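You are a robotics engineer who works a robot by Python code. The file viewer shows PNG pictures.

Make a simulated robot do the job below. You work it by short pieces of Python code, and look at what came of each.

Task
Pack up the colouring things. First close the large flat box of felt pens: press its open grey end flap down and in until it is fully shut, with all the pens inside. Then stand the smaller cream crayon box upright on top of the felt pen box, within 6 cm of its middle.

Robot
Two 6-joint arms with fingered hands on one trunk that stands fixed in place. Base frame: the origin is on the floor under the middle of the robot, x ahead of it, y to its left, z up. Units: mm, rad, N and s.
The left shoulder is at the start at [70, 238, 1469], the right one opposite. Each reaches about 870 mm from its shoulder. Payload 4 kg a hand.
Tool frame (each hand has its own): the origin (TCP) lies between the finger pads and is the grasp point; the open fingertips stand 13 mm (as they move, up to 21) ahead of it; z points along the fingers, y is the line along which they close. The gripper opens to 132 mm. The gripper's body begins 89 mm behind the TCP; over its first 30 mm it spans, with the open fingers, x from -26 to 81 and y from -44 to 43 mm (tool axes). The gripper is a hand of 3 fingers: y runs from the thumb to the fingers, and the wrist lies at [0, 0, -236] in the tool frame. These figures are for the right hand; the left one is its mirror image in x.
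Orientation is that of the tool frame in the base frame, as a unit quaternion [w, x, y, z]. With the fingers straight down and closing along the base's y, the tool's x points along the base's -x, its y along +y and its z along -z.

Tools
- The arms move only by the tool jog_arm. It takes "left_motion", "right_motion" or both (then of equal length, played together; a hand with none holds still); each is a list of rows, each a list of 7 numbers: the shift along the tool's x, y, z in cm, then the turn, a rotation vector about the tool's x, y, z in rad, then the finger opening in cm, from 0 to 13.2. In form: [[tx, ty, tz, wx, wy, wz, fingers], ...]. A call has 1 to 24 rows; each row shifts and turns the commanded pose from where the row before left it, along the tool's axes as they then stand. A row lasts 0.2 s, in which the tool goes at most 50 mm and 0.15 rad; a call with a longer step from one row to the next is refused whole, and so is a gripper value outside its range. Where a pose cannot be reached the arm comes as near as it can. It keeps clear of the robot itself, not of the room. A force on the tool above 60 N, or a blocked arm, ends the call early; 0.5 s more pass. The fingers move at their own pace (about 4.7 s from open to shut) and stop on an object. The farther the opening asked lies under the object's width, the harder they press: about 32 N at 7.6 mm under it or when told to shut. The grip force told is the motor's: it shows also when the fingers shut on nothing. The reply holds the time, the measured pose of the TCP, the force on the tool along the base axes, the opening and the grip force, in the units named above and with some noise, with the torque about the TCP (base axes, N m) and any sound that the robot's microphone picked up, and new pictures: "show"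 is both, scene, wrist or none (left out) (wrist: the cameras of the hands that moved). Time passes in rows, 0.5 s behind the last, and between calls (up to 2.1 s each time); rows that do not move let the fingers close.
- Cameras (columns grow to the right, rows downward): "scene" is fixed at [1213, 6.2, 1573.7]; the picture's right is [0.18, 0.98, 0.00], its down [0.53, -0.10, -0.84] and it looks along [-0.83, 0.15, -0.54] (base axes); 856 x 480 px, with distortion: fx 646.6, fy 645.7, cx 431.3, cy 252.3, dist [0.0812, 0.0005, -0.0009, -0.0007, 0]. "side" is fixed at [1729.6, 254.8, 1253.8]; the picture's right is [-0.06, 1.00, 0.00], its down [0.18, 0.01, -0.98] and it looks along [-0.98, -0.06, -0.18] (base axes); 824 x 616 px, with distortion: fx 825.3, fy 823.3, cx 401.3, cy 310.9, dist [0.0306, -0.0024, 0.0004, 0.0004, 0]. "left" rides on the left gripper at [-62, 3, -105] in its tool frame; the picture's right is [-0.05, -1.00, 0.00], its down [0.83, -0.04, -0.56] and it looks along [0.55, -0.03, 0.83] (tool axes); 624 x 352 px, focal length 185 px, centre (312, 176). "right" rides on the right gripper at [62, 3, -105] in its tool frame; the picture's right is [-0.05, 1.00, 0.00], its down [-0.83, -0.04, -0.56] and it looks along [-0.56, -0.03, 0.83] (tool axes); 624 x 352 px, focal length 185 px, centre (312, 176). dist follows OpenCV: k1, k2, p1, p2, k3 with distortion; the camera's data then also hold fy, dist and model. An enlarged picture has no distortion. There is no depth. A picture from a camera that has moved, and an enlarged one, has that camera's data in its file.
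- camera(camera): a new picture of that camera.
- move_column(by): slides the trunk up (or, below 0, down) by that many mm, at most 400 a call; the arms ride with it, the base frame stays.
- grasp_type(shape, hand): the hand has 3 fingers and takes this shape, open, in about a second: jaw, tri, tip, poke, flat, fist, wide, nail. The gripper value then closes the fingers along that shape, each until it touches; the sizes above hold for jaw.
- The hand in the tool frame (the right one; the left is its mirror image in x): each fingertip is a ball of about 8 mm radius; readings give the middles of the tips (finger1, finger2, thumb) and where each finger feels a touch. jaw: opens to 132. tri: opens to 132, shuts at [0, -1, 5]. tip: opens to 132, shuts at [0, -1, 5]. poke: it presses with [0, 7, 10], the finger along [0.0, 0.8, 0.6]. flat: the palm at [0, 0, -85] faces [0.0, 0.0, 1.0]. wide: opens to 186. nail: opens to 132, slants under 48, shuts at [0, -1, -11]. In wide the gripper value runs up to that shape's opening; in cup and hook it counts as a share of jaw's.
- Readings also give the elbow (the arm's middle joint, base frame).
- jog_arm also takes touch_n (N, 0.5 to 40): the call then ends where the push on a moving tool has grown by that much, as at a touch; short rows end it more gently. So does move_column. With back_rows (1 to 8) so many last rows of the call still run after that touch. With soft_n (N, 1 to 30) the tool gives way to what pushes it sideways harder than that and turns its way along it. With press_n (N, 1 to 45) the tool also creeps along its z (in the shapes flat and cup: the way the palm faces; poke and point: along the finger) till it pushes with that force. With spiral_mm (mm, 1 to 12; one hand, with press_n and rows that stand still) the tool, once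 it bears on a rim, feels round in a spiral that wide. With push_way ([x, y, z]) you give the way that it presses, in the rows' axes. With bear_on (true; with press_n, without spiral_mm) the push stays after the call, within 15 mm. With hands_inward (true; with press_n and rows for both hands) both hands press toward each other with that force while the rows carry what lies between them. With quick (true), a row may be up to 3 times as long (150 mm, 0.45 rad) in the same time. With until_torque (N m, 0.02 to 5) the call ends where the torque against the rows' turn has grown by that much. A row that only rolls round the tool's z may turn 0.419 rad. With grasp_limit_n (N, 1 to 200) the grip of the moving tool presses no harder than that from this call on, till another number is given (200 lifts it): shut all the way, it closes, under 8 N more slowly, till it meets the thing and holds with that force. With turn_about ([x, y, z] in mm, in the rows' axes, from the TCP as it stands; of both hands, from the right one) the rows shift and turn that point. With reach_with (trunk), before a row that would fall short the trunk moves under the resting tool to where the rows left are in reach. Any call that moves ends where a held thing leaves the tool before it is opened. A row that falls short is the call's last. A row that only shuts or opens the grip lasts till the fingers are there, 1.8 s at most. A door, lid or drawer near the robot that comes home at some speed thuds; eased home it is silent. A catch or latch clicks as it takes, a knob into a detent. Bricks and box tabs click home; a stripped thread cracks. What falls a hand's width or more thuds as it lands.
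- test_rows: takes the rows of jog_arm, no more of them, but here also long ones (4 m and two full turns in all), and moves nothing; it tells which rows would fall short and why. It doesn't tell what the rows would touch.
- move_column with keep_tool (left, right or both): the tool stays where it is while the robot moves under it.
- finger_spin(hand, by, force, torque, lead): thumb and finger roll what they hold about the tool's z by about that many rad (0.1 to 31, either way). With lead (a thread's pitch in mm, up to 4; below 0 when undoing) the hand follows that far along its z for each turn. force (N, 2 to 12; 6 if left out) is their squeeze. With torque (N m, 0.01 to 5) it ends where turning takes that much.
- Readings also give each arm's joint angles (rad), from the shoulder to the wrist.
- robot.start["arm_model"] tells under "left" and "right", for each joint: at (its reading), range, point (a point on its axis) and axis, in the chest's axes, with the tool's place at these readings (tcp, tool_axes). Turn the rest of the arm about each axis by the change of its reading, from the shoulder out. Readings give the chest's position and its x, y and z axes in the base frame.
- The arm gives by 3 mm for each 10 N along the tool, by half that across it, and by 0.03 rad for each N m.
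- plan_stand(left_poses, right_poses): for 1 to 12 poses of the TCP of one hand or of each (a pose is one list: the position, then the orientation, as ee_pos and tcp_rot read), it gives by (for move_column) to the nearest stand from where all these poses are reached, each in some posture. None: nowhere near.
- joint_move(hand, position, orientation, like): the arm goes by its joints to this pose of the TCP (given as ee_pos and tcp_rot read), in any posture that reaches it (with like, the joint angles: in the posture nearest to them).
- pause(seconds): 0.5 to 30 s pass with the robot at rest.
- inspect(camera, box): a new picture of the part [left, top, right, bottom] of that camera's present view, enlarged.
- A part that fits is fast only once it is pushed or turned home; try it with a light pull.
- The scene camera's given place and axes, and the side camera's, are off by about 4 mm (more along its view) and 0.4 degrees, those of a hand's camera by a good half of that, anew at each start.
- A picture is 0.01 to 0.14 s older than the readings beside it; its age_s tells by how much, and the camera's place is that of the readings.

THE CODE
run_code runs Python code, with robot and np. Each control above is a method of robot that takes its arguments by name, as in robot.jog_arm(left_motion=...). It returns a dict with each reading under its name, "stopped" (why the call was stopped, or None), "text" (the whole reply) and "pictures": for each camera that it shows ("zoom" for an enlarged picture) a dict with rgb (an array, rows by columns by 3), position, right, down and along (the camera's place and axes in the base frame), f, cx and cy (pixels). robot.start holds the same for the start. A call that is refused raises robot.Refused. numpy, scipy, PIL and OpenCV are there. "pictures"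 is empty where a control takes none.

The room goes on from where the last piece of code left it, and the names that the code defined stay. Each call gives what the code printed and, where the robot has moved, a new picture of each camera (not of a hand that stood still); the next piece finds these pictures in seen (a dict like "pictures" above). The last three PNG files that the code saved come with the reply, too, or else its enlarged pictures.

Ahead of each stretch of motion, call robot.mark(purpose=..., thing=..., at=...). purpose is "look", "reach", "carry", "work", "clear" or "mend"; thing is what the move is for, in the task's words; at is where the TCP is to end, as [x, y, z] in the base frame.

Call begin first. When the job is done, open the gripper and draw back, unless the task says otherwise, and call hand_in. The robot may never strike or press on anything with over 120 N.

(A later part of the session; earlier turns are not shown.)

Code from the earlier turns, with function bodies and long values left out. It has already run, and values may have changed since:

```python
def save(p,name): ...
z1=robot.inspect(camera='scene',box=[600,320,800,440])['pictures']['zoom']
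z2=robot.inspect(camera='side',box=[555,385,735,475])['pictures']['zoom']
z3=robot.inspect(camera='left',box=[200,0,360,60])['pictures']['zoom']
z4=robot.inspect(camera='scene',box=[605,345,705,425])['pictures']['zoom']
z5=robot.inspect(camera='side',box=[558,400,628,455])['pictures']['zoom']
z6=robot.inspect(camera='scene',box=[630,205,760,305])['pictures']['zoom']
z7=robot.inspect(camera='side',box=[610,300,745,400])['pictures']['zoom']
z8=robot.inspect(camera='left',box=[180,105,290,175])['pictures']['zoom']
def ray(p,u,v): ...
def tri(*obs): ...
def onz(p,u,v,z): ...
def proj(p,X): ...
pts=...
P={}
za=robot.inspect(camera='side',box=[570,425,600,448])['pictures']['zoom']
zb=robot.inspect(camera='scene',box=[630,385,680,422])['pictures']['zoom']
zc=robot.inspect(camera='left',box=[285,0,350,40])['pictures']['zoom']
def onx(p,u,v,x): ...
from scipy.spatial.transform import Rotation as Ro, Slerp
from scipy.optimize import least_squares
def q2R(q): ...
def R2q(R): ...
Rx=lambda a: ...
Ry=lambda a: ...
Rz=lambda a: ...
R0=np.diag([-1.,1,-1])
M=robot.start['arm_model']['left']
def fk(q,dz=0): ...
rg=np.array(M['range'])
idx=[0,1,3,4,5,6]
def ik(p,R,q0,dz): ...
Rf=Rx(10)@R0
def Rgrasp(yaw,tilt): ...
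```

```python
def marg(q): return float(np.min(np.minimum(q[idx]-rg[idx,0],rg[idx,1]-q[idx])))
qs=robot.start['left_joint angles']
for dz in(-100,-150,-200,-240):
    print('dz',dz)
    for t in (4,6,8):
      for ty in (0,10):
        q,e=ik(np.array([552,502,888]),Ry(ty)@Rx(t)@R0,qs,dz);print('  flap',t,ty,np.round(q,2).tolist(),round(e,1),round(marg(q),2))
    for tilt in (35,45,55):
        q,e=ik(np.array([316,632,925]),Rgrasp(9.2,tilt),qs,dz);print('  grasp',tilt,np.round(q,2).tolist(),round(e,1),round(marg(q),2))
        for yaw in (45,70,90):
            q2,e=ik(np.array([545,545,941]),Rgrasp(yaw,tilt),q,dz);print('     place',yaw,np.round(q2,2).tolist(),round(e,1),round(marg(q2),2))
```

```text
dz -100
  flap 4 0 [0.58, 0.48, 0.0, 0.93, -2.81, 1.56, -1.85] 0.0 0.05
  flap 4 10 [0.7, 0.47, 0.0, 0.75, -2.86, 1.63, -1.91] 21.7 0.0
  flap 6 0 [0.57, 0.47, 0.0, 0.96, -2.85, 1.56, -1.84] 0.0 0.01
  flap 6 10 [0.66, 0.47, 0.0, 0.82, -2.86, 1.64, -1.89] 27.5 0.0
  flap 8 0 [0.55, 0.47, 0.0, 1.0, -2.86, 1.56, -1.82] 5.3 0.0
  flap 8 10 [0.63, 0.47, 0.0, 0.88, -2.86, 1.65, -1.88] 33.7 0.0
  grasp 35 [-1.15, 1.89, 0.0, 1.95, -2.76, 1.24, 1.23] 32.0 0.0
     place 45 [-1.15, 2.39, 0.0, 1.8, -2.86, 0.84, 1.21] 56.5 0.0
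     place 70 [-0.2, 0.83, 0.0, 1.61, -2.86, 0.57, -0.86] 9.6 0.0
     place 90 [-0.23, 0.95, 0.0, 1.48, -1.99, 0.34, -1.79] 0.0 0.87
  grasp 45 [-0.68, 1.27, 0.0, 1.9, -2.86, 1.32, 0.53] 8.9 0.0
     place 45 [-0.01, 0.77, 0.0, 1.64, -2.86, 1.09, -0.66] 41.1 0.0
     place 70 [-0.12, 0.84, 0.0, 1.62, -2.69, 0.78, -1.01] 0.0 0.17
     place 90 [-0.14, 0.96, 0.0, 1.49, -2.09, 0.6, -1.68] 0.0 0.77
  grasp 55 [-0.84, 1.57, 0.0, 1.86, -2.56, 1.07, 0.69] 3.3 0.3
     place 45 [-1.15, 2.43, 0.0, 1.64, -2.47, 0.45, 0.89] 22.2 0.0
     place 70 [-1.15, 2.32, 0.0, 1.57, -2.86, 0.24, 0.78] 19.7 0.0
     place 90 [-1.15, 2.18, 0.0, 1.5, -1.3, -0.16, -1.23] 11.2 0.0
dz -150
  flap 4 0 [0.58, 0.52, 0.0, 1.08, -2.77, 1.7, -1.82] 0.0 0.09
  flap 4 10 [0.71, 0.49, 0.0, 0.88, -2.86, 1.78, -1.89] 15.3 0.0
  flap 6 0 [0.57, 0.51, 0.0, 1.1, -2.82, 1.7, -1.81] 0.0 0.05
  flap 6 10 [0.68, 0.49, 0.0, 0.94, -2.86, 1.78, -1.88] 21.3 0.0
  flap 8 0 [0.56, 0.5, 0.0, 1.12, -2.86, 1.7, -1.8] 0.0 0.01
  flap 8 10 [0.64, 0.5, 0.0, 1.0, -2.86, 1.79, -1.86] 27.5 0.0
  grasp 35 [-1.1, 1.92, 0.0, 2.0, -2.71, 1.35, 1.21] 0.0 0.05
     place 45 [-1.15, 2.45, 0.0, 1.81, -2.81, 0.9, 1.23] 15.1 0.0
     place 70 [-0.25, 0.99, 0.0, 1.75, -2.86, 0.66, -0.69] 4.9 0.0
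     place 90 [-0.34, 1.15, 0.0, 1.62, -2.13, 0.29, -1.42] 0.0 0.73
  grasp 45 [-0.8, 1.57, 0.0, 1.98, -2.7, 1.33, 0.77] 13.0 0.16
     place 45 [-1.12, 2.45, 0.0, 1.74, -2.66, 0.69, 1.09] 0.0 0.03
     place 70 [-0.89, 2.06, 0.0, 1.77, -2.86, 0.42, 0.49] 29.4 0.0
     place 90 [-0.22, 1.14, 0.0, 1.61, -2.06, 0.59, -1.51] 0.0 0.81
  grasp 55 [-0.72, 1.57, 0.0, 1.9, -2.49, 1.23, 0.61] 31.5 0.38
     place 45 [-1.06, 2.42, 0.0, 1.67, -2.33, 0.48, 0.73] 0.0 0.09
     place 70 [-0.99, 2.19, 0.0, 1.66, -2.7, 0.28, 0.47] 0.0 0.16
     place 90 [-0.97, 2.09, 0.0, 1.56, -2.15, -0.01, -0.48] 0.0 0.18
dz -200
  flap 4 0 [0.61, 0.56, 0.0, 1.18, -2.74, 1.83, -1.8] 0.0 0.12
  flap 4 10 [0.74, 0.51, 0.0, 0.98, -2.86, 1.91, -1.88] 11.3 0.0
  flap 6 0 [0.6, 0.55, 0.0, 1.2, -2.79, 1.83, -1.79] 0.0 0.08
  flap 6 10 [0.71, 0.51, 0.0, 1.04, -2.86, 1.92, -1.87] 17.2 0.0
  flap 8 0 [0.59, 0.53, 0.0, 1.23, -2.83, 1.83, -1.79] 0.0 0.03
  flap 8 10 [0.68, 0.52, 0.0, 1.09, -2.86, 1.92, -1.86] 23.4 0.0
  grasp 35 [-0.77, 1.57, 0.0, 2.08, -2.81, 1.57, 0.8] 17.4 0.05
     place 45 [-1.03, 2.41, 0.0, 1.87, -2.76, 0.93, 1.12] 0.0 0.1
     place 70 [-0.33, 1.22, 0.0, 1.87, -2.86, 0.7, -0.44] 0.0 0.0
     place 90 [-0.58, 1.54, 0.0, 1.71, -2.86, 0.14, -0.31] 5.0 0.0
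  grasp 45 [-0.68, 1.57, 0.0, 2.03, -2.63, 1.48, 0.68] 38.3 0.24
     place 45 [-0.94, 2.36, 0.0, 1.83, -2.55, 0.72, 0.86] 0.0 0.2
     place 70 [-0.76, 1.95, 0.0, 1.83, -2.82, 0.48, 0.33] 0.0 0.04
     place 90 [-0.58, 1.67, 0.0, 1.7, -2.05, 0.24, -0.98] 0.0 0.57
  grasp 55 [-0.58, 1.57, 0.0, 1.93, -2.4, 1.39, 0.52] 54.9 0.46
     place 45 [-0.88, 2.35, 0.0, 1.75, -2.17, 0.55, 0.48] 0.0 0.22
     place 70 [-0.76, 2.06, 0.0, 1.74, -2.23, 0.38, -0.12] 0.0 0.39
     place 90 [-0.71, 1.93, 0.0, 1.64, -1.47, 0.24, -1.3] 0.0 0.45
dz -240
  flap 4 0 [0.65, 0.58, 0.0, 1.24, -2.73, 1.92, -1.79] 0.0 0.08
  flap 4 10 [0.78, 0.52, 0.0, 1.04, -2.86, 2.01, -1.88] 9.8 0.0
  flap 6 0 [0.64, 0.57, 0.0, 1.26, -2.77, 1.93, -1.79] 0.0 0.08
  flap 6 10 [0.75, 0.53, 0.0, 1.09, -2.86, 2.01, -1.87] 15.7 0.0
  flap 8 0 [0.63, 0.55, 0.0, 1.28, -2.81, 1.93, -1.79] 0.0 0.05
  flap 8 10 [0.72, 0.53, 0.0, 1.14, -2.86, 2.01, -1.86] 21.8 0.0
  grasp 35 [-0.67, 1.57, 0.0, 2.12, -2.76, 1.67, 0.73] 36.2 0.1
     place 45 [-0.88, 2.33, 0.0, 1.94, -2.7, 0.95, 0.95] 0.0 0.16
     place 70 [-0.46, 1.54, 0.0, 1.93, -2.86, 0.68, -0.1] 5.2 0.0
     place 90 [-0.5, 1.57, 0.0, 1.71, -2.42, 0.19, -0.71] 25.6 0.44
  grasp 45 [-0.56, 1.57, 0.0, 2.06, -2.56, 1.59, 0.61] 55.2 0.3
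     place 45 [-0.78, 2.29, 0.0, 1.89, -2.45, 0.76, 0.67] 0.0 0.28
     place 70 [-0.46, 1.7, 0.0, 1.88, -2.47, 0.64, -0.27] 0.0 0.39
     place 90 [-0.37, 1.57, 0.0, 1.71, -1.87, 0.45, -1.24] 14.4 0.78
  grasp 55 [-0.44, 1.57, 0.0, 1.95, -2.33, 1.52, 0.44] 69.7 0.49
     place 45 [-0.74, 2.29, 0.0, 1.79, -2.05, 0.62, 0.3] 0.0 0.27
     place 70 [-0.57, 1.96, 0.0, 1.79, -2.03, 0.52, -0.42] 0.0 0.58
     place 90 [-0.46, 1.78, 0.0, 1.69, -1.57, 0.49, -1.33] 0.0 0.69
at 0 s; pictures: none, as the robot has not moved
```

```python
qn=np.array([0.2,0.6,0,1.3,-2.5,1.2,-1.2])
for dz in(0,-40,-80):
    print('dz',dz)
    for t,ty in ((8,0),(8,-10),(10,-15),(10,-20),(12,-25)):
        q,e=ik(np.array([552,485,888]),Rx(t)@Ry(ty)@R0,qn,dz);print('  flap',t,ty,np.round(q,2).tolist(),round(e,1),round(marg(q),2))
    for tilt in (45,50,55,60,65):
        q,e=ik(np.array([316,632,925]),Rgrasp(9.2,tilt),qn,dz);print('  grasp',tilt,np.round(q,2).tolist(),round(e,1),round(marg(q),2))
        for yaw in (60,75,90):
            q2,e=ik(np.array([545,545,941]),Rgrasp(yaw,tilt),qn,dz);print('     place',yaw,np.round(q2,2).tolist(),round(e,1),round(marg(q2),2))
    for fw in (0,30,45,60):
        Rw=Rz(-9.2)@Ry(-fw)@R0
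        q,e=ik(np.array([319,648,945]),Rw,qn,dz);print('  width grasp',fw,np.round(q,2).tolist(),round(e,1),round(marg(q),2))
        q,e=ik(np.array([552,555,961]),Rw,qn,dz);print('     place',fw,np.round(q,2).tolist(),round(e,1),round(marg(q),2))
```

```text
dz 0
  flap 8 0 [0.58, 0.4, 0.0, 0.66, -2.86, 1.23, -1.88] 23.2 0.0
  flap 8 -10 [0.44, 0.4, 0.0, 0.86, -2.86, 1.14, -1.82] 0.6 0.0
  flap 10 -15 [0.34, 0.41, 0.0, 0.98, -2.86, 1.08, -1.78] 1.0 0.0
  flap 10 -20 [0.27, 0.43, 0.0, 1.05, -2.83, 0.99, -1.77] 0.0 0.04
  flap 12 -25 [0.2, 0.43, 0.0, 1.12, -2.85, 0.89, -1.74] 0.0 0.02
  grasp 45 [-0.51, 0.99, 0.0, 1.64, -2.86, 1.13, 0.21] 60.4 0.0
     place 60 [0.01, 0.6, 0.0, 1.3, -2.86, 0.65, -1.03] 19.4 0.0
     place 75 [-0.03, 0.64, 0.0, 1.28, -2.59, 0.53, -1.42] 0.0 0.28
     place 90 [0.0, 0.7, 0.0, 1.15, -2.0, 0.53, -2.11] 0.0 0.86
  grasp 50 [-0.48, 0.95, 0.0, 1.61, -2.86, 1.13, 0.17] 38.0 0.0
     place 60 [0.04, 0.58, 0.0, 1.3, -2.86, 0.76, -1.04] 7.3 0.0
     place 75 [0.02, 0.65, 0.0, 1.27, -2.55, 0.65, -1.45] 0.0 0.31
     place 90 [0.04, 0.7, 0.0, 1.16, -2.11, 0.65, -2.02] 0.0 0.75
  grasp 55 [-0.44, 0.91, 0.0, 1.58, -2.86, 1.13, 0.12] 15.6 0.0
     place 60 [0.09, 0.58, 0.0, 1.28, -2.83, 0.87, -1.09] 0.0 0.03
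     place 75 [0.07, 0.65, 0.0, 1.24, -2.53, 0.77, -1.48] 0.0 0.33
     place 90 [0.1, 0.7, 0.0, 1.14, -2.2, 0.76, -1.97] 0.0 0.66
  grasp 60 [-0.42, 0.9, 0.0, 1.56, -2.81, 1.13, 0.08] 0.0 0.05
     place 60 [0.15, 0.58, 0.0, 1.24, -2.77, 0.96, -1.15] 0.0 0.09
     place 75 [0.13, 0.64, 0.0, 1.2, -2.52, 0.89, -1.52] 0.0 0.34
     place 90 [0.16, 0.68, 0.0, 1.11, -2.27, 0.88, -1.94] 0.0 0.59
  grasp 65 [-0.42, 0.95, 0.0, 1.53, -2.66, 1.1, 0.02] 0.0 0.2
     place 60 [0.22, 0.58, 0.0, 1.18, -2.72, 1.05, -1.21] 0.0 0.14
     place 75 [0.21, 0.63, 0.0, 1.15, -2.53, 1.0, -1.55] 0.0 0.33
     place 90 [0.23, 0.66, 0.0, 1.07, -2.34, 0.99, -1.93] 0.0 0.53
  width grasp 0 [-0.25, 1.08, 0.0, 1.19, -1.94, 1.16, -2.09] 0.0 0.84
     place 0 [0.9, 0.52, 0.0, 0.27, -2.81, 1.26, -2.26] 0.0 0.06
  width grasp 30 [-0.78, 1.27, 0.0, 1.25, -0.75, 0.43, -2.87] 0.0 0.13
     place 30 [0.23, 0.72, 0.0, 1.04, -2.12, 0.95, -2.2] 0.0 0.74
  width grasp 45 [-0.61, 1.11, 0.0, 1.15, -0.73, 0.48, -3.0] 47.3 0.0
     place 45 [0.07, 0.75, 0.0, 1.06, -1.73, 0.66, -2.46] 0.0 0.54
  width grasp 60 [-0.79, 1.04, 0.0, 1.12, -2.86, -0.67, -0.86] 28.6 0.0
     place 60 [0.01, 0.73, 0.0, 1.0, -1.16, 0.51, -3.0] 8.8 0.0
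dz -40
  flap 8 0 [0.53, 0.43, 0.0, 0.86, -2.86, 1.39, -1.84] 16.9 0.0
  flap 8 -10 [0.39, 0.44, 0.0, 1.05, -2.84, 1.28, -1.78] 0.0 0.03
  flap 10 -15 [0.3, 0.45, 0.0, 1.15, -2.84, 1.21, -1.74] 0.0 0.02
  flap 10 -20 [0.23, 0.47, 0.0, 1.22, -2.8, 1.12, -1.73] 0.0 0.06
  flap 12 -25 [0.16, 0.48, 0.0, 1.28, -2.82, 1.02, -1.7] 0.0 0.04
  grasp 45 [-0.59, 1.11, 0.0, 1.76, -2.86, 1.21, 0.35] 41.6 0.0
     place 60 [-0.03, 0.66, 0.0, 1.45, -2.86, 0.77, -0.95] 15.1 0.0
     place 75 [-0.08, 0.73, 0.0, 1.42, -2.6, 0.61, -1.29] 0.0 0.26
     place 90 [-0.06, 0.79, 0.0, 1.31, -2.07, 0.57, -1.92] 0.0 0.8
  grasp 50 [-0.54, 1.05, 0.0, 1.73, -2.86, 1.21, 0.28] 20.2 0.0
     place 60 [0.01, 0.64, 0.0, 1.45, -2.86, 0.87, -0.97] 1.8 0.0
     place 75 [-0.03, 0.73, 0.0, 1.41, -2.55, 0.74, -1.35] 0.0 0.32
     place 90 [-0.01, 0.79, 0.0, 1.3, -2.14, 0.7, -1.87] 0.0 0.72
  grasp 55 [-0.5, 1.01, 0.0, 1.71, -2.85, 1.21, 0.23] 0.0 0.01
     place 60 [0.06, 0.64, 0.0, 1.42, -2.79, 0.97, -1.04] 0.0 0.07
     place 75 [0.03, 0.72, 0.0, 1.38, -2.51, 0.86, -1.39] 0.0 0.35
     place 90 [0.05, 0.78, 0.0, 1.29, -2.2, 0.82, -1.84] 0.0 0.67
  grasp 60 [-0.52, 1.08, 0.0, 1.69, -2.69, 1.15, 0.21] 0.0 0.17
     place 60 [0.13, 0.64, 0.0, 1.37, -2.73, 1.06, -1.1] 0.0 0.13
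     place 75 [0.1, 0.71, 0.0, 1.34, -2.5, 0.98, -1.44] 0.0 0.37
     place 90 [0.12, 0.76, 0.0, 1.26, -2.25, 0.95, -1.84] 0.0 0.61
  grasp 65 [-0.54, 1.15, 0.0, 1.66, -2.53, 1.09, 0.17] 0.0 0.33
     place 60 [0.2, 0.64, 0.0, 1.31, -2.68, 1.15, -1.17] 0.0 0.18
     place 75 [0.18, 0.69, 0.0, 1.28, -2.5, 1.09, -1.48] 0.0 0.37
     place 90 [0.19, 0.73, 0.0, 1.21, -2.31, 1.07, -1.84] 0.0 0.55
  width grasp 0 [-0.41, 1.26, 0.0, 1.31, -1.76, 1.1, -2.01] 0.0 0.74
     place 0 [0.74, 0.57, 0.0, 0.64, -2.73, 1.49, -2.18] 0.0 0.13
  width grasp 30 [-0.92, 1.43, 0.0, 1.27, -0.43, 0.41, -3.0] 20.6 0.0
     place 30 [0.19, 0.8, 0.0, 1.18, -2.1, 1.01, -2.09] 0.0 0.76
  width grasp 45 [-0.66, 1.21, 0.0, 1.16, -0.62, 0.51, -3.0] 58.5 0.0
     place 45 [0.0, 0.85, 0.0, 1.21, -1.77, 0.67, -2.29] 0.0 0.71
  width grasp 60 [-0.81, 1.11, 0.0, 1.1, -2.86, -0.74, -0.79] 2.3 0.0
     place 60 [-0.07, 0.81, 0.0, 1.13, -1.14, 0.48, -2.91] 0.0 0.1
dz -80
  flap 8 0 [0.52, 0.45, 0.0, 1.0, -2.86, 1.52, -1.8] 11.0 0.0
  flap 8 -10 [0.37, 0.48, 0.0, 1.19, -2.8, 1.41, -1.75] 0.0 0.06
  flap 10 -15 [0.29, 0.49, 0.0, 1.29, -2.81, 1.33, -1.71] 0.0 0.06
  flap 10 -20 [0.21, 0.52, 0.0, 1.35, -2.77, 1.23, -1.69] 0.0 0.1
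  flap 12 -25 [0.14, 0.53, 0.0, 1.42, -2.79, 1.13, -1.66] 0.0 0.08
  grasp 45 [-0.66, 1.22, 0.0, 1.86, -2.86, 1.28, 0.48] 20.3 0.0
     place 60 [-0.06, 0.73, 0.0, 1.58, -2.86, 0.87, -0.87] 8.5 0.0
     place 75 [-0.12, 0.83, 0.0, 1.54, -2.58, 0.68, -1.19] 0.0 0.28
     place 90 [-0.12, 0.9, 0.0, 1.44, -2.09, 0.59, -1.76] 0.0 0.77
  grasp 50 [-0.6, 1.14, 0.0, 1.83, -2.86, 1.28, 0.39] 0.3 0.0
     place 60 [-0.01, 0.72, 0.0, 1.57, -2.82, 0.97, -0.92] 0.0 0.04
     place 75 [-0.06, 0.82, 0.0, 1.53, -2.52, 0.81, -1.25] 0.0 0.34
     place 90 [-0.06, 0.89, 0.0, 1.43, -2.13, 0.73, -1.74] 0.0 0.73
  grasp 55 [-0.65, 1.27, 0.0, 1.82, -2.69, 1.19, 0.43] 0.0 0.17
     place 60 [0.05, 0.72, 0.0, 1.53, -2.74, 1.06, -0.99] 0.0 0.12
     place 75 [0.01, 0.81, 0.0, 1.49, -2.47, 0.93, -1.31] 0.0 0.39
     place 90 [0.01, 0.87, 0.0, 1.4, -2.17, 0.87, -1.74] 0.0 0.69
  grasp 60 [-0.76, 1.46, 0.0, 1.8, -2.5, 1.03, 0.51] 0.0 0.36
     place 60 [0.12, 0.71, 0.0, 1.48, -2.68, 1.16, -1.06] 0.0 0.18
     place 75 [0.08, 0.79, 0.0, 1.45, -2.45, 1.05, -1.37] 0.0 0.41
     place 90 [0.09, 0.84, 0.0, 1.37, -2.22, 1.01, -1.75] 0.0 0.64
  grasp 65 [-0.83, 1.57, 0.0, 1.75, -2.33, 0.9, 0.49] 4.6 0.32
     place 60 [0.19, 0.7, 0.0, 1.42, -2.64, 1.25, -1.12] 0.0 0.23
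     place 75 [0.16, 0.76, 0.0, 1.39, -2.45, 1.17, -1.42] 0.0 0.41
     place 90 [0.17, 0.8, 0.0, 1.32, -2.27, 1.14, -1.77] 0.0 0.59
  width grasp 0 [-0.69, 1.57, 0.0, 1.37, -1.4, 0.91, -1.99] 7.2 0.46
     place 0 [0.71, 0.6, 0.0, 0.81, -2.7, 1.62, -2.13] 0.0 0.16
  width grasp 30 [-0.91, 1.49, 0.0, 1.2, -0.37, 0.52, -3.0] 48.0 0.0
     place 30 [0.16, 0.87, 0.0, 1.29, -2.07, 1.07, -2.0] 0.0 0.79
  width grasp 45 [-1.15, 1.48, 0.0, 1.21, -2.52, -0.65, -0.79] 29.6 0.0
     place 45 [-0.05, 0.95, 0.0, 1.34, -1.77, 0.67, -2.15] 0.0 0.86
  width grasp 60 [-1.15, 1.37, 0.0, 1.24, -2.32, -0.83, -1.04] 0.6 0.0
     place 60 [-0.15, 0.92, 0.0, 1.28, -1.18, 0.42, -2.72] 0.0 0.28
at 0 s; pictures: none, as the robot has not moved
```

```python
h1=robot.inspect(camera='side',box=[510,110,665,230])['pictures']['zoom']; save(h1,'h1.png')
h2=robot.inspect(camera='scene',box=[570,70,740,180])['pictures']['zoom']; save(h2,'h2.png')
h3=robot.inspect(camera='scene',box=[60,240,220,360])['pictures']['zoom']; save(h3,'h3.png')
def tips(r,h='left'):
    R=q2R(r[h+'_tcp_rot']);return np.array(r[h+'_ee_pos'])+np.array(r[h+'_fingertips'])@R.T
T=tips(robot.start);print(T)
for t in T: print(proj(h1,t),proj(h2,t))
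for t in tips(robot.start,'right'): print(proj(h3,t))
```

```text
[[ 417.1  545.8 1174.3]
 [ 392.8  546.6 1175.7]
 [ 404.7  397.5 1176.5]]
[657.7 517.3] [607.4 391.3]
[643.1 508. ] [574.  358.6]
[164.6 506.1] [180.6 403.6]
[536.5 322.9]
[522.3 385.9]
[-110.7  420.7]
at 0 s; pictures: h1.png, h2.png, h3.png
```

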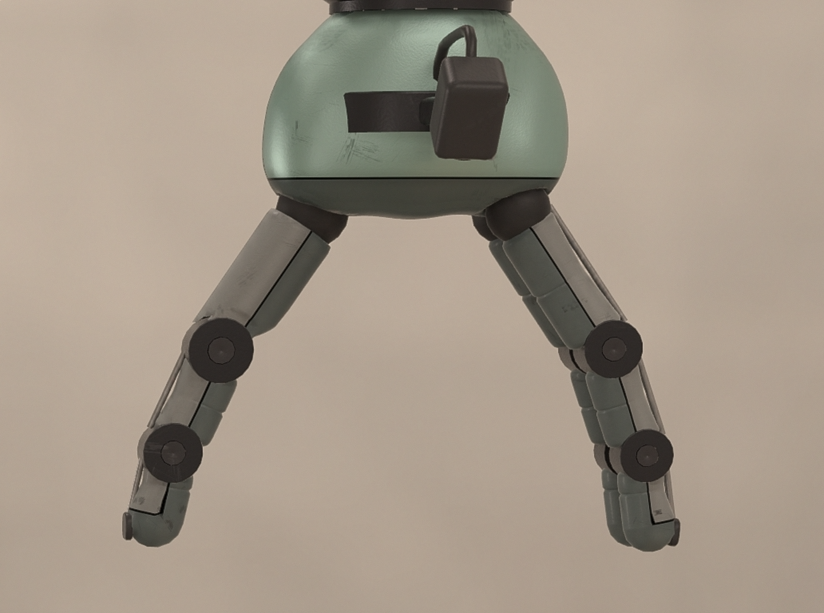

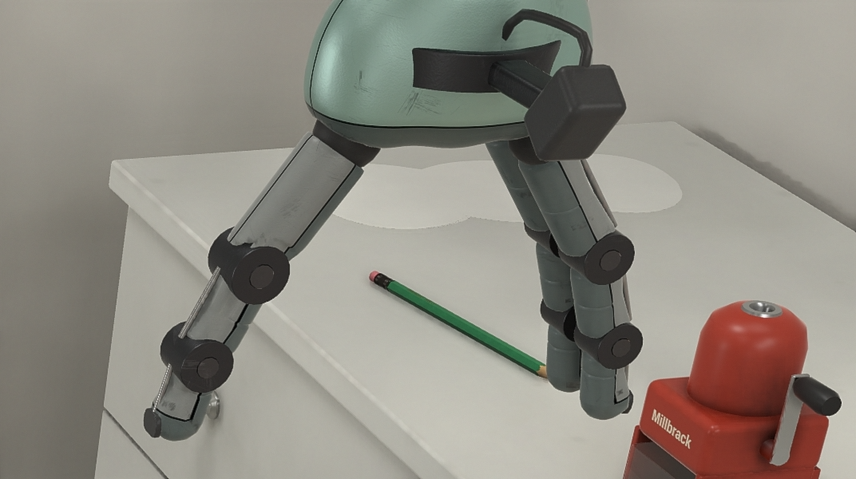

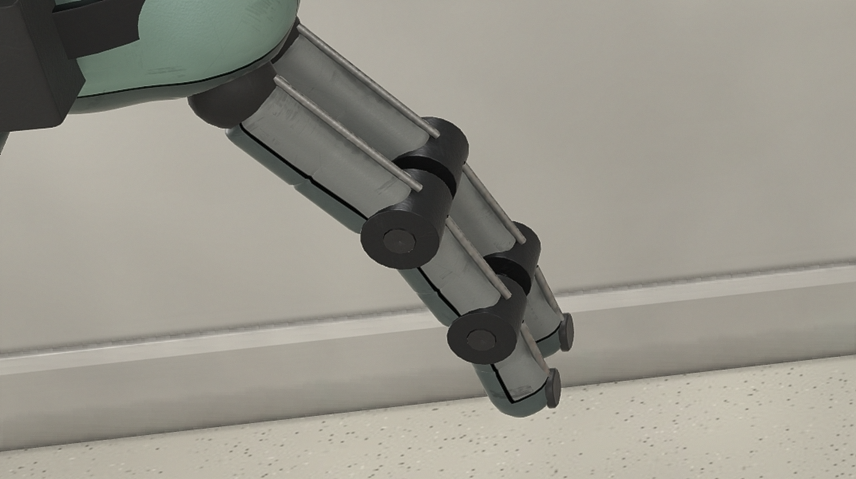

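```python
def pose(r): return np.array(r['left_ee_pos'],float),q2R(r['left_tcp_rot'])
def rows_from(p0,Ra,poses):
    rows=[];p,R=p0,Ra
    for p1,R1,o in poses:
        rows.append([*(R.T@(p1-p)/10),*Ro.from_matrix(R.T@R1).as_rotvec(),o/10]);p,R=p1,R1
    return [[float(x) for x in r] for r in rows]
def line(p0,Ra,p1,R1,o,n,ease=True):
    s=np.arange(1,n+1)/n
    if ease: s=0.5-0.5*np.cos(np.pi*s)
    sl=Slerp([0,1],Ro.from_matrix([Ra,R1]))
    return [(p0+(p1-p0)*t,sl(min(t,1)).as_matrix(),o) for t in s]
def brief(r):
    print('\n'.join(l for l in r['text'].split('\n') if not l.startswith('right') and not l.startswith('chest axes')));print('stopped',r['stopped']);print(tips(r))
Rf=Rx(8.2)@Ry(-10)@R0
th=np.array([0,-58.7,10.0])
ph=np.array([552,442,900])-Rf@th
print(ph)
robot.mark(purpose='reach',thing='grey end flap of the felt pen box',at=ph.tolist())
r=robot.move_column(by=-70);p,R=pose(r)
rows=rows_from(p,R,line(p,R,ph,Rf,100,10))
t=robot.test_rows(left_motion=rows);print(t['text'])
```

```text
[550.3 498.7 918.1]
every row is in reach
left fingertips at the last pose, as now bent (base frame): [[559.0, 573.0, 925.0], [535.0, 573.0, 921.0], [547.0, 425.0, 902.0]]
at 1 s; pictures: scene, right, left, side
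```

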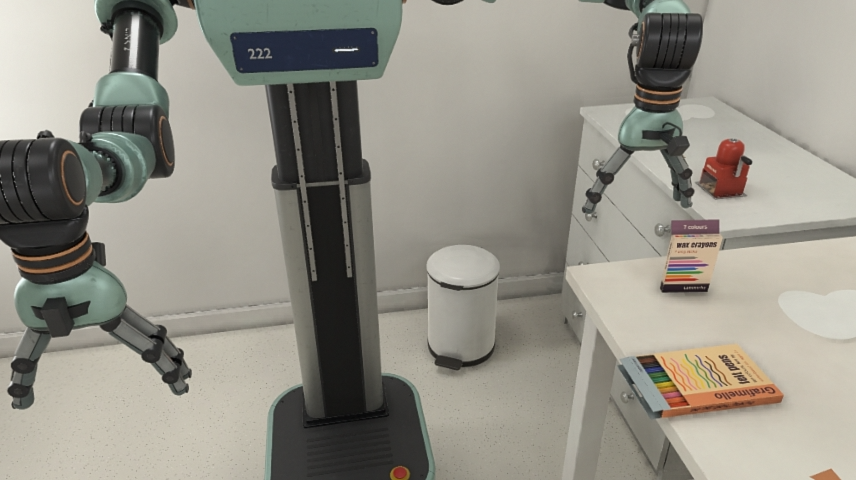

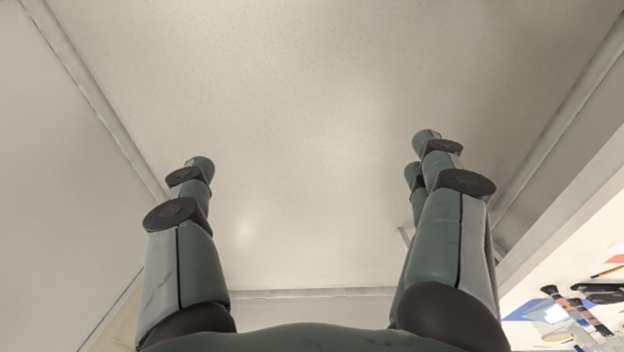

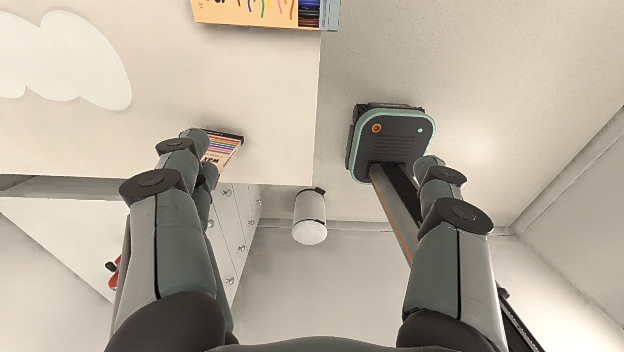

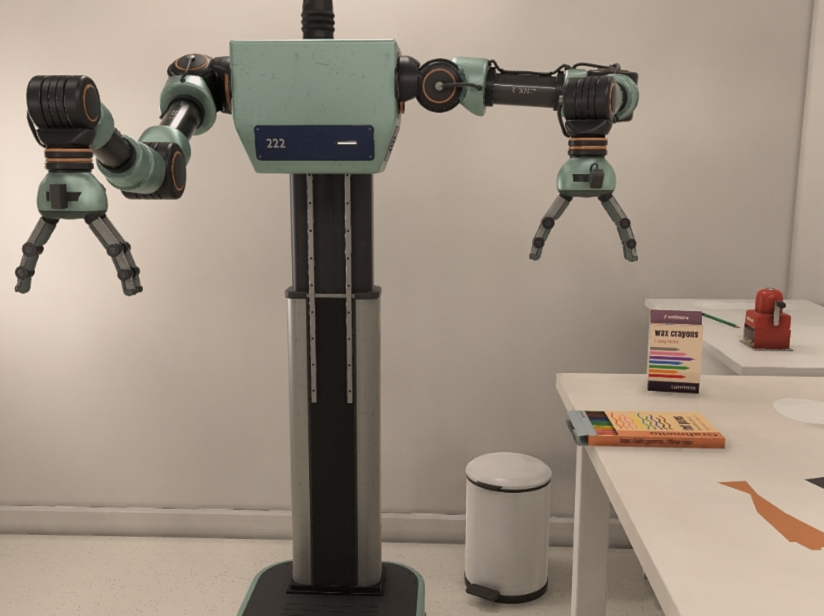

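```python
c1=robot.inspect(camera='left',box=[170,110,280,190])['pictures']['zoom']
r=robot.jog_arm(left_motion=rows);brief(r)
a1=robot.inspect(camera='side',box=[545,350,695,460])['pictures']['zoom']; save(a1,'a1.png')
a2=robot.inspect(camera='scene',box=[600,315,760,430])['pictures']['zoom']; save(a2,'a2.png')
a3=robot.inspect(camera='left',box=[290,70,470,260])['pictures']['zoom']; save(a3,'a3.png')
for t in tips(r): print(proj(a1,t),proj(a2,t),proj(a3,t))
```

```text
time: 4.4
left_ee_pos: [544.6, 498.6, 917.3]
left_tcp_rot: [0.086, 0.008, 0.993, 0.075]
left_contact_force: [-1.1, -0.1, 0.4]
left_torque: [-0.02, 0.01, 0.0]
left_opening: 99.2
left_finger_force: 0.0
left_shape: jaw
left_fingertips: [[-11.8, 59.1, 4.3], [11.9, 57.7, 4.9], [0.6, -58.9, 3.8]]
left_joint angles: [0.34, 0.536, 0.0, 1.276, -2.759, 1.457, -1.735]
left_elbow: [187.7, 398.8, 1147.2]
left joints allow a turn about the tool's z of: [1.222, -4.712]
trunk travel left (down, up): [-844.0, 96.0]
chest position: [4.6, 0.1, 1398.9]
stopped None
[[557.1 557.3 924. ]
 [533.9 556.7 919.2]
 [544.5 440.9 904.6]]
[613.9 230.5] [577.3 155.2] [ 15.5 136.4]
[589.2 223.9] [538.7 124.1] [ 33.7 193.5]
[155.2 280.8] [251.2 211.6] [344.5 183.4]
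at 4 s; pictures: scene, left, side, a1.png, a2.png, a3.png
```

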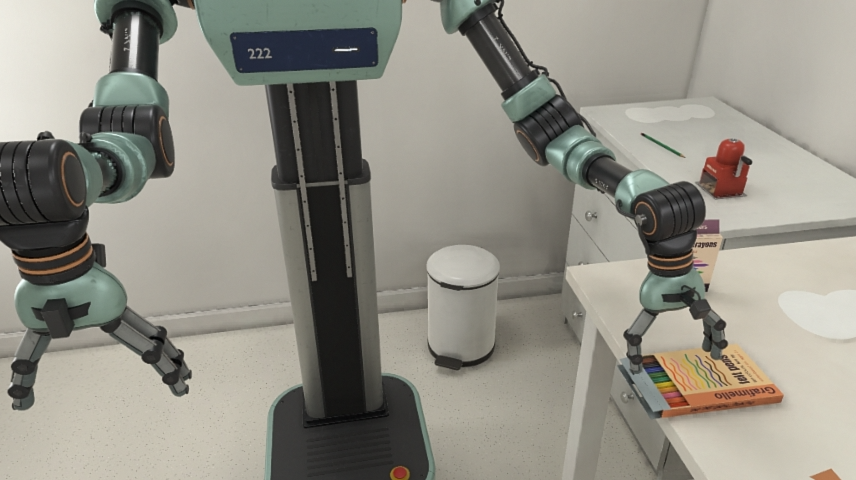

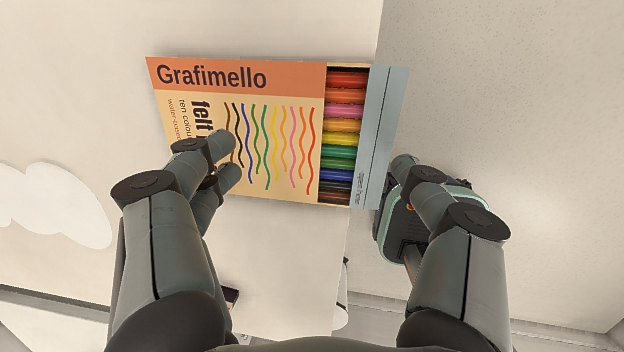

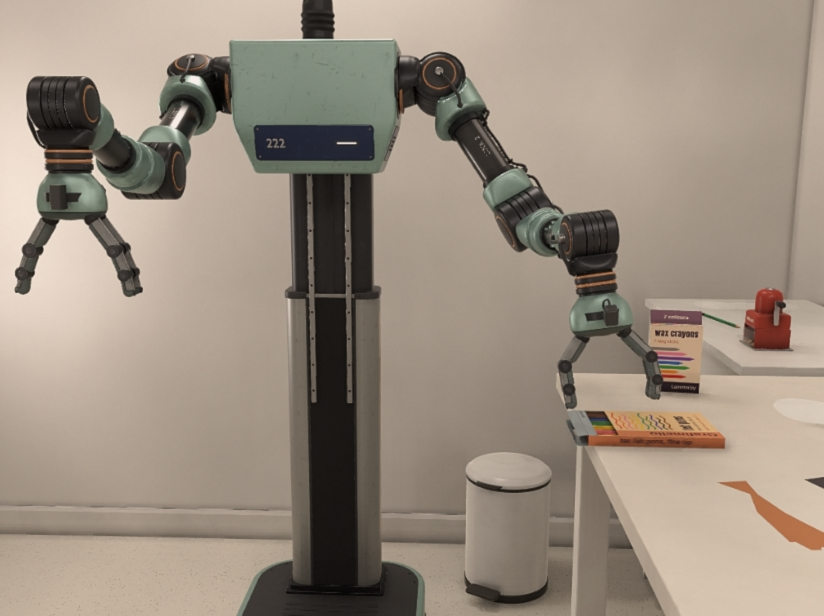

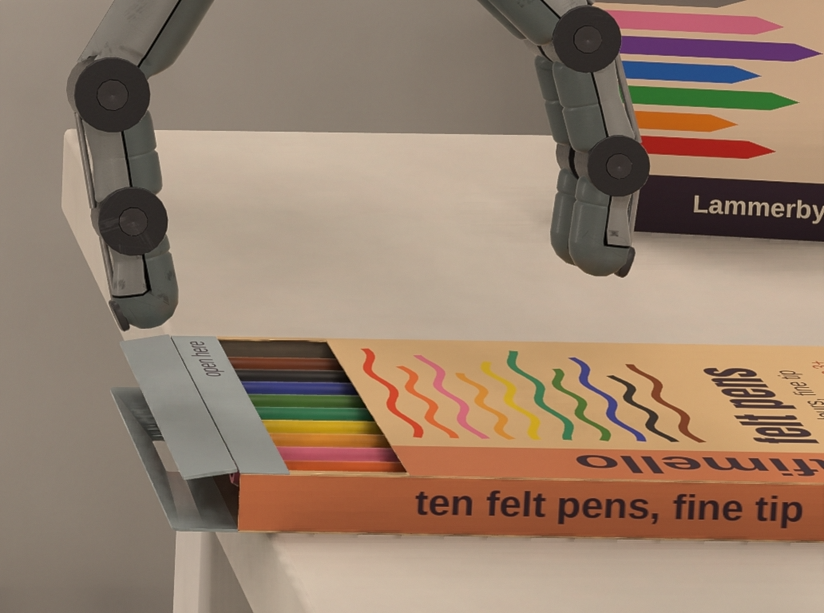

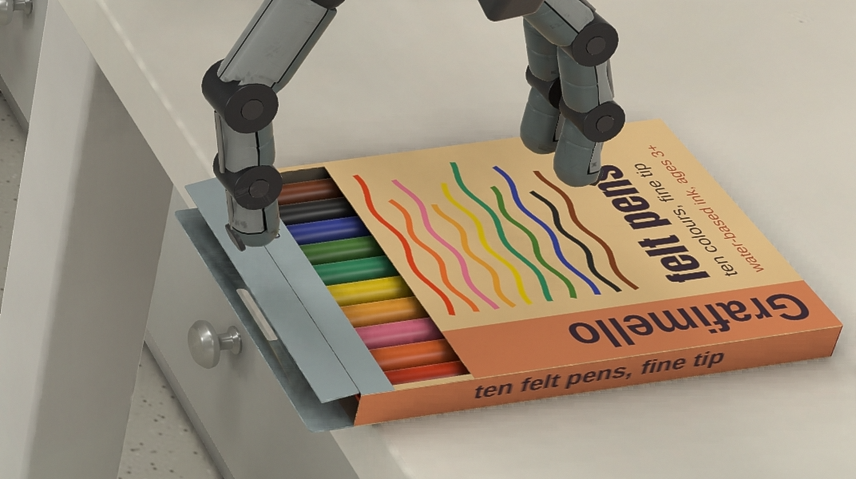

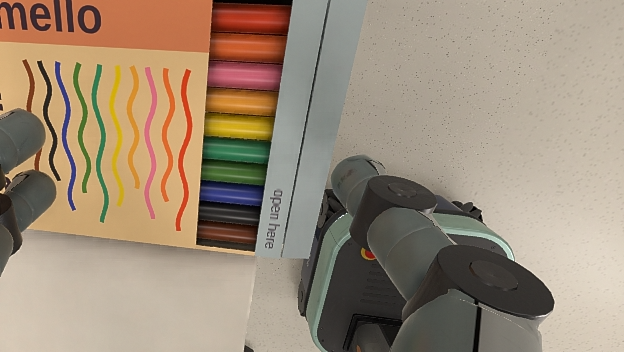

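```python
print('thumb',tri((a1,147,298),(a2,254,221)),tri((a1,147,298),(a2,254,221),(a3,358,181)))
print('f1',tri((a1,600,245),(a2,578,162)),tri((a1,600,245),(a2,578,162),(a3,18,136)))
print('f2',tri((a1,581,237),(a2,543,131)))
for uv in ((283,256),(330,0)): print('hinge by hand cam',onz(a3,*uv,874.5),onz(a3,*uv,878))
L=seen['left']
for uv in ((146,57),(391,65),(367,208)): print(onz(L,*uv,874.5),onz(L,*uv,878))
print(fk(r['left_joint angles'],-70)[0])
```

```text
thumb (array([547.4, 439.8, 901.6]), array([1.6, 1.6])) (array([547.1, 438.5, 902.7]), array([2. , 2.5, 3. ]))
f1 (array([559.9, 554.7, 922. ]), array([2., 2.])) (array([557.4, 556.4, 921.2]), array([2.8, 1.6, 1.6]))
f2 (array([537.4, 555.2, 917.6]), array([1.8, 1.8]))
hinge by hand cam [491.4 451.4 874.5] [493.6 452.2 878. ]
hinge by hand cam [606.9 452.3 874.5] [606.5 453.  878. ]
[609.8 644.7 874.5] [609.3 641.1 878. ]
[610.  452.1 874.5] [609.5 452.8 878. ]
[491.9 449.1 874.5] [494.1 449.9 878. ]
[543.5 498.6 921.6]
at 4 s; pictures: none, as the robot has not moved
```

```python
print(onx(a1,147,328,547),onx(a1,578,265,537),onx(z5,363,393,609.5),onx(z5,300,503,609.5))
p,R=pose(r)
Rf2=Rx(-1.3)@R
th=np.array([0,-58.9,4.0]);f2=np.array([12,58,4.7])
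print('diff',(Rf2@(f2-th)))
pe=np.array([548,443,0])-Rf2@th; pe[2]=884.5-(Rf2@f2)[2]
print(pe)
robot.mark(purpose='work',thing='grey end flap of the felt pen box',at=pe.tolist())
up=np.array([0,0,1.])
poses=line(p,R,pe+17*up,Rf2,100,4,ease=False)+[(pe+h*up,Rf2,100) for h in (13,9.5,6.5,4.5,3,2,1,0,-1,-2,-3)]
r=robot.jog_arm(left_motion=rows_from(p,R,poses),touch_n=3.5);brief(r)
a1=robot.inspect(camera='side',box=[558,395,638,455])['pictures']['zoom']; save(a1,'a1.png')
a2=robot.inspect(camera='scene',box=[600,315,760,430])['pictures']['zoom']; save(a2,'a2.png')
a3=robot.inspect(camera='left',box=[290,70,470,260])['pictures']['zoom']; save(a3,'a3.png')
```

```text
[547.  438.9 892.3] [537.  553.6 908.6] [609.5 453.9 873.4] [609.5 446.6 858.7]
diff [-11.4 116.3  12.2]
[547.5 500.9 883.7]
time: 8.0
left_ee_pos: [549.3, 501.2, 884.5]
left_tcp_rot: [0.087, 0.007, 0.994, 0.065]
left_contact_force: [-0.2, 0.1, -0.2]
left_torque: [0.08, 0.04, 0.0]
left_opening: 100.5
left_finger_force: 0.0
left_shape: jaw
left_fingertips: [[-11.8, 59.1, 4.3], [11.0, 59.1, 4.9], [0.6, -58.9, 3.8]]
left_touch: [-, [16.0, 62.5, 13.2], -]
left_joint angles: [0.368, 0.504, 0.0, 1.138, -2.766, 1.356, -1.777]
left_elbow: [199.3, 395.1, 1149.3]
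left joints allow a turn about the tool's z of: [1.222, -4.712]
trunk travel left (down, up): [-845.0, 95.0]
chest position: [4.4, -0.1, 1398.9]
stopped in row 15 (left hand): the force on the tool changed by as much as was asked; the commanded pose now lies on the row's line, as far along as the tool got
stopped stopped in row 15 (left hand): the force on the tool changed by as much as was asked; the commanded pose now lies on the row's line, as far along as the tool got
[[561.8 560.  890. ]
 [539.5 560.7 885.5]
 [549.2 443.3 873. ]]
at 8 s; pictures: scene, left, side, a1.png, a2.png, a3.png
```

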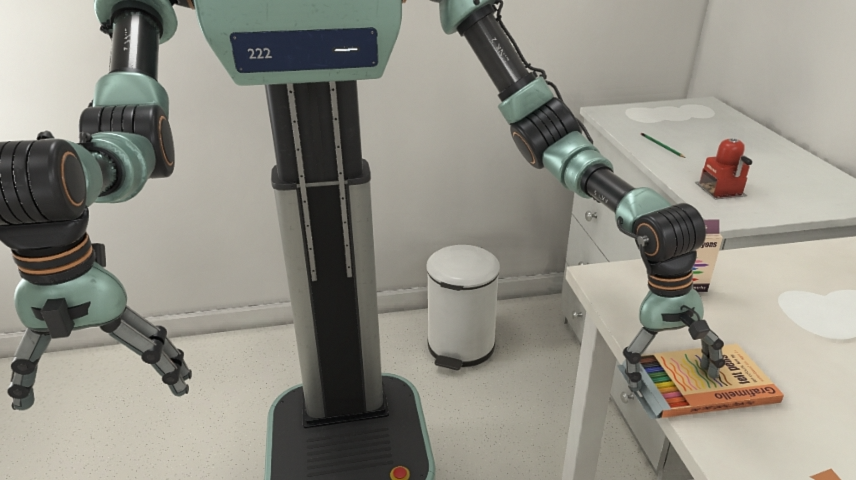

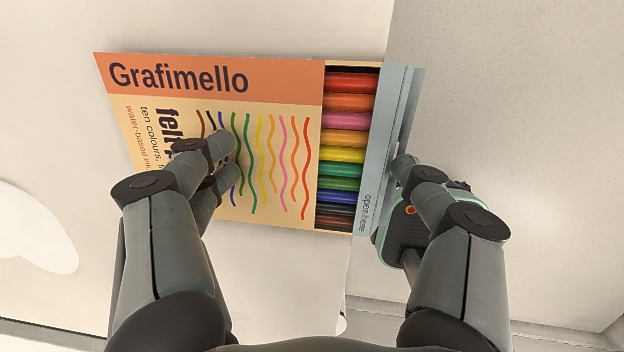

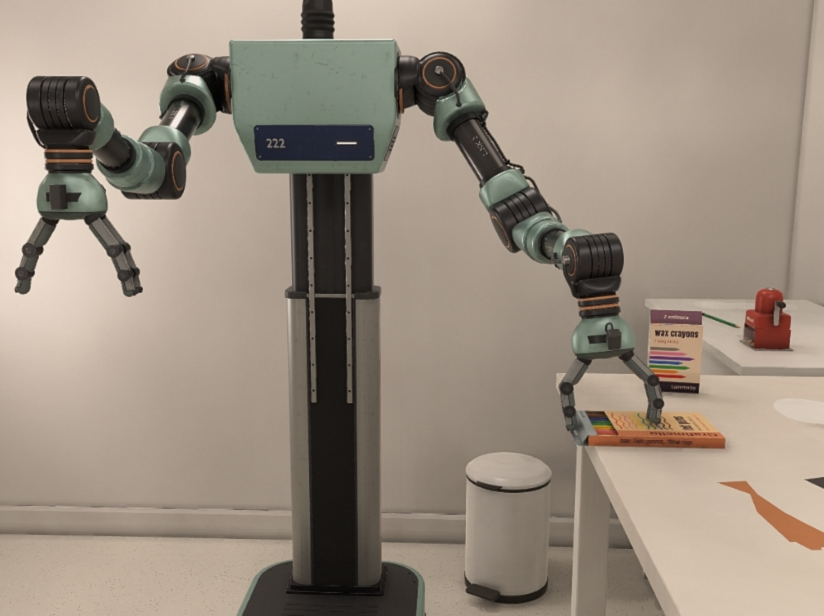

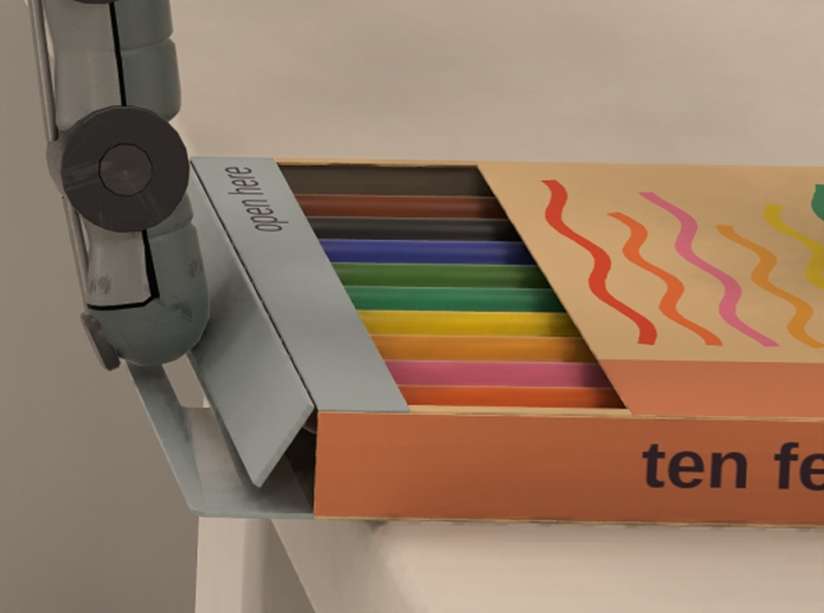

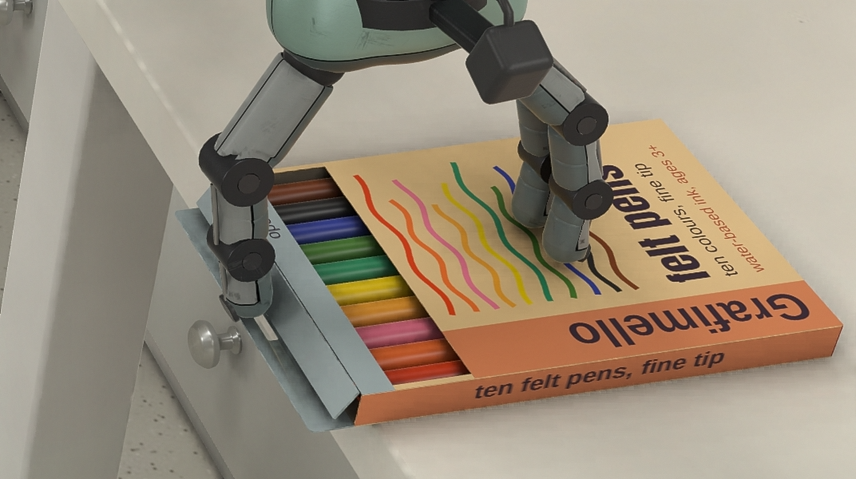

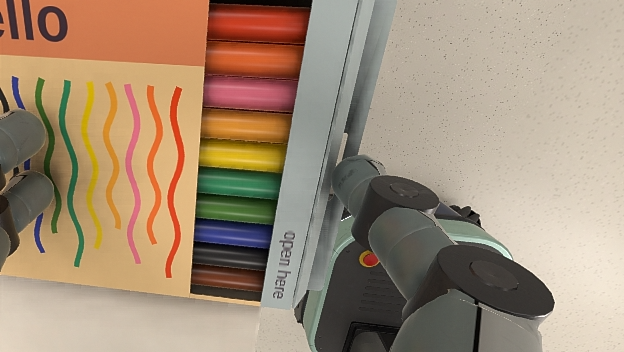

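```python
p,R=pose(r)
robot.mark(purpose='work',thing='grey end flap of the felt pen box',at=(p+R@np.array([0,3.6,0.5])).tolist())
rows=[[0,0,0,0,0,0,10.0]]*3+[[0,0.18,0,0,0,0,9.6],[0,0.18,0,0,0,0,9.25]]+[[0,0,0,0,0,0,9.25]]*3
r=robot.jog_arm(left_motion=rows,press_n=6,grasp_limit_n=8);brief(r)
def look():
    global a1,a2,a3
    a1=robot.inspect(camera='side',box=[558,395,638,455])['pictures']['zoom']; save(a1,'a1.png')
    a2=robot.inspect(camera='scene',box=[605,345,705,425])['pictures']['zoom']; save(a2,'a2.png')
    a3=robot.inspect(camera='left',box=[290,50,470,260])['pictures']['zoom']; save(a3,'a3.png')
look()
```

```text
time: 10.1
left_ee_pos: [550.9, 503.6, 882.3]
left_tcp_rot: [0.087, 0.008, 0.994, 0.069]
left_contact_force: [-0.2, -0.7, 5.1]
left_mean force: [-0.25, -1.83, 5.03]
left_torque: [0.38, 0.07, 0.01]
left_opening: 87.5
left_finger_force: 1.6
left_shape: jaw
left_fingertips: [[-12.4, 49.9, 4.7], [12.6, 54.9, 5.0], [-0.7, -53.1, 4.0]]
left_touch: [-, [16.2, 59.2, 13.0], [-0.2, -45.3, 4.6]]
left_joint angles: [0.379, 0.503, 0.0, 1.119, -2.775, 1.346, -1.785]
left_elbow: [202.2, 389.6, 1148.5]
left joints allow a turn about the tool's z of: [1.222, -4.712]
trunk travel left (down, up): [-845.0, 95.0]
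chest position: [4.1, 0.2, 1399.0]
heard: click
stopped None
[[564.1 553.3 886.8]
 [539.6 559.  882.9]
 [552.1 451.5 871.2]]
at 10 s; pictures: scene, left, side, a1.png, a2.png, a3.png
```

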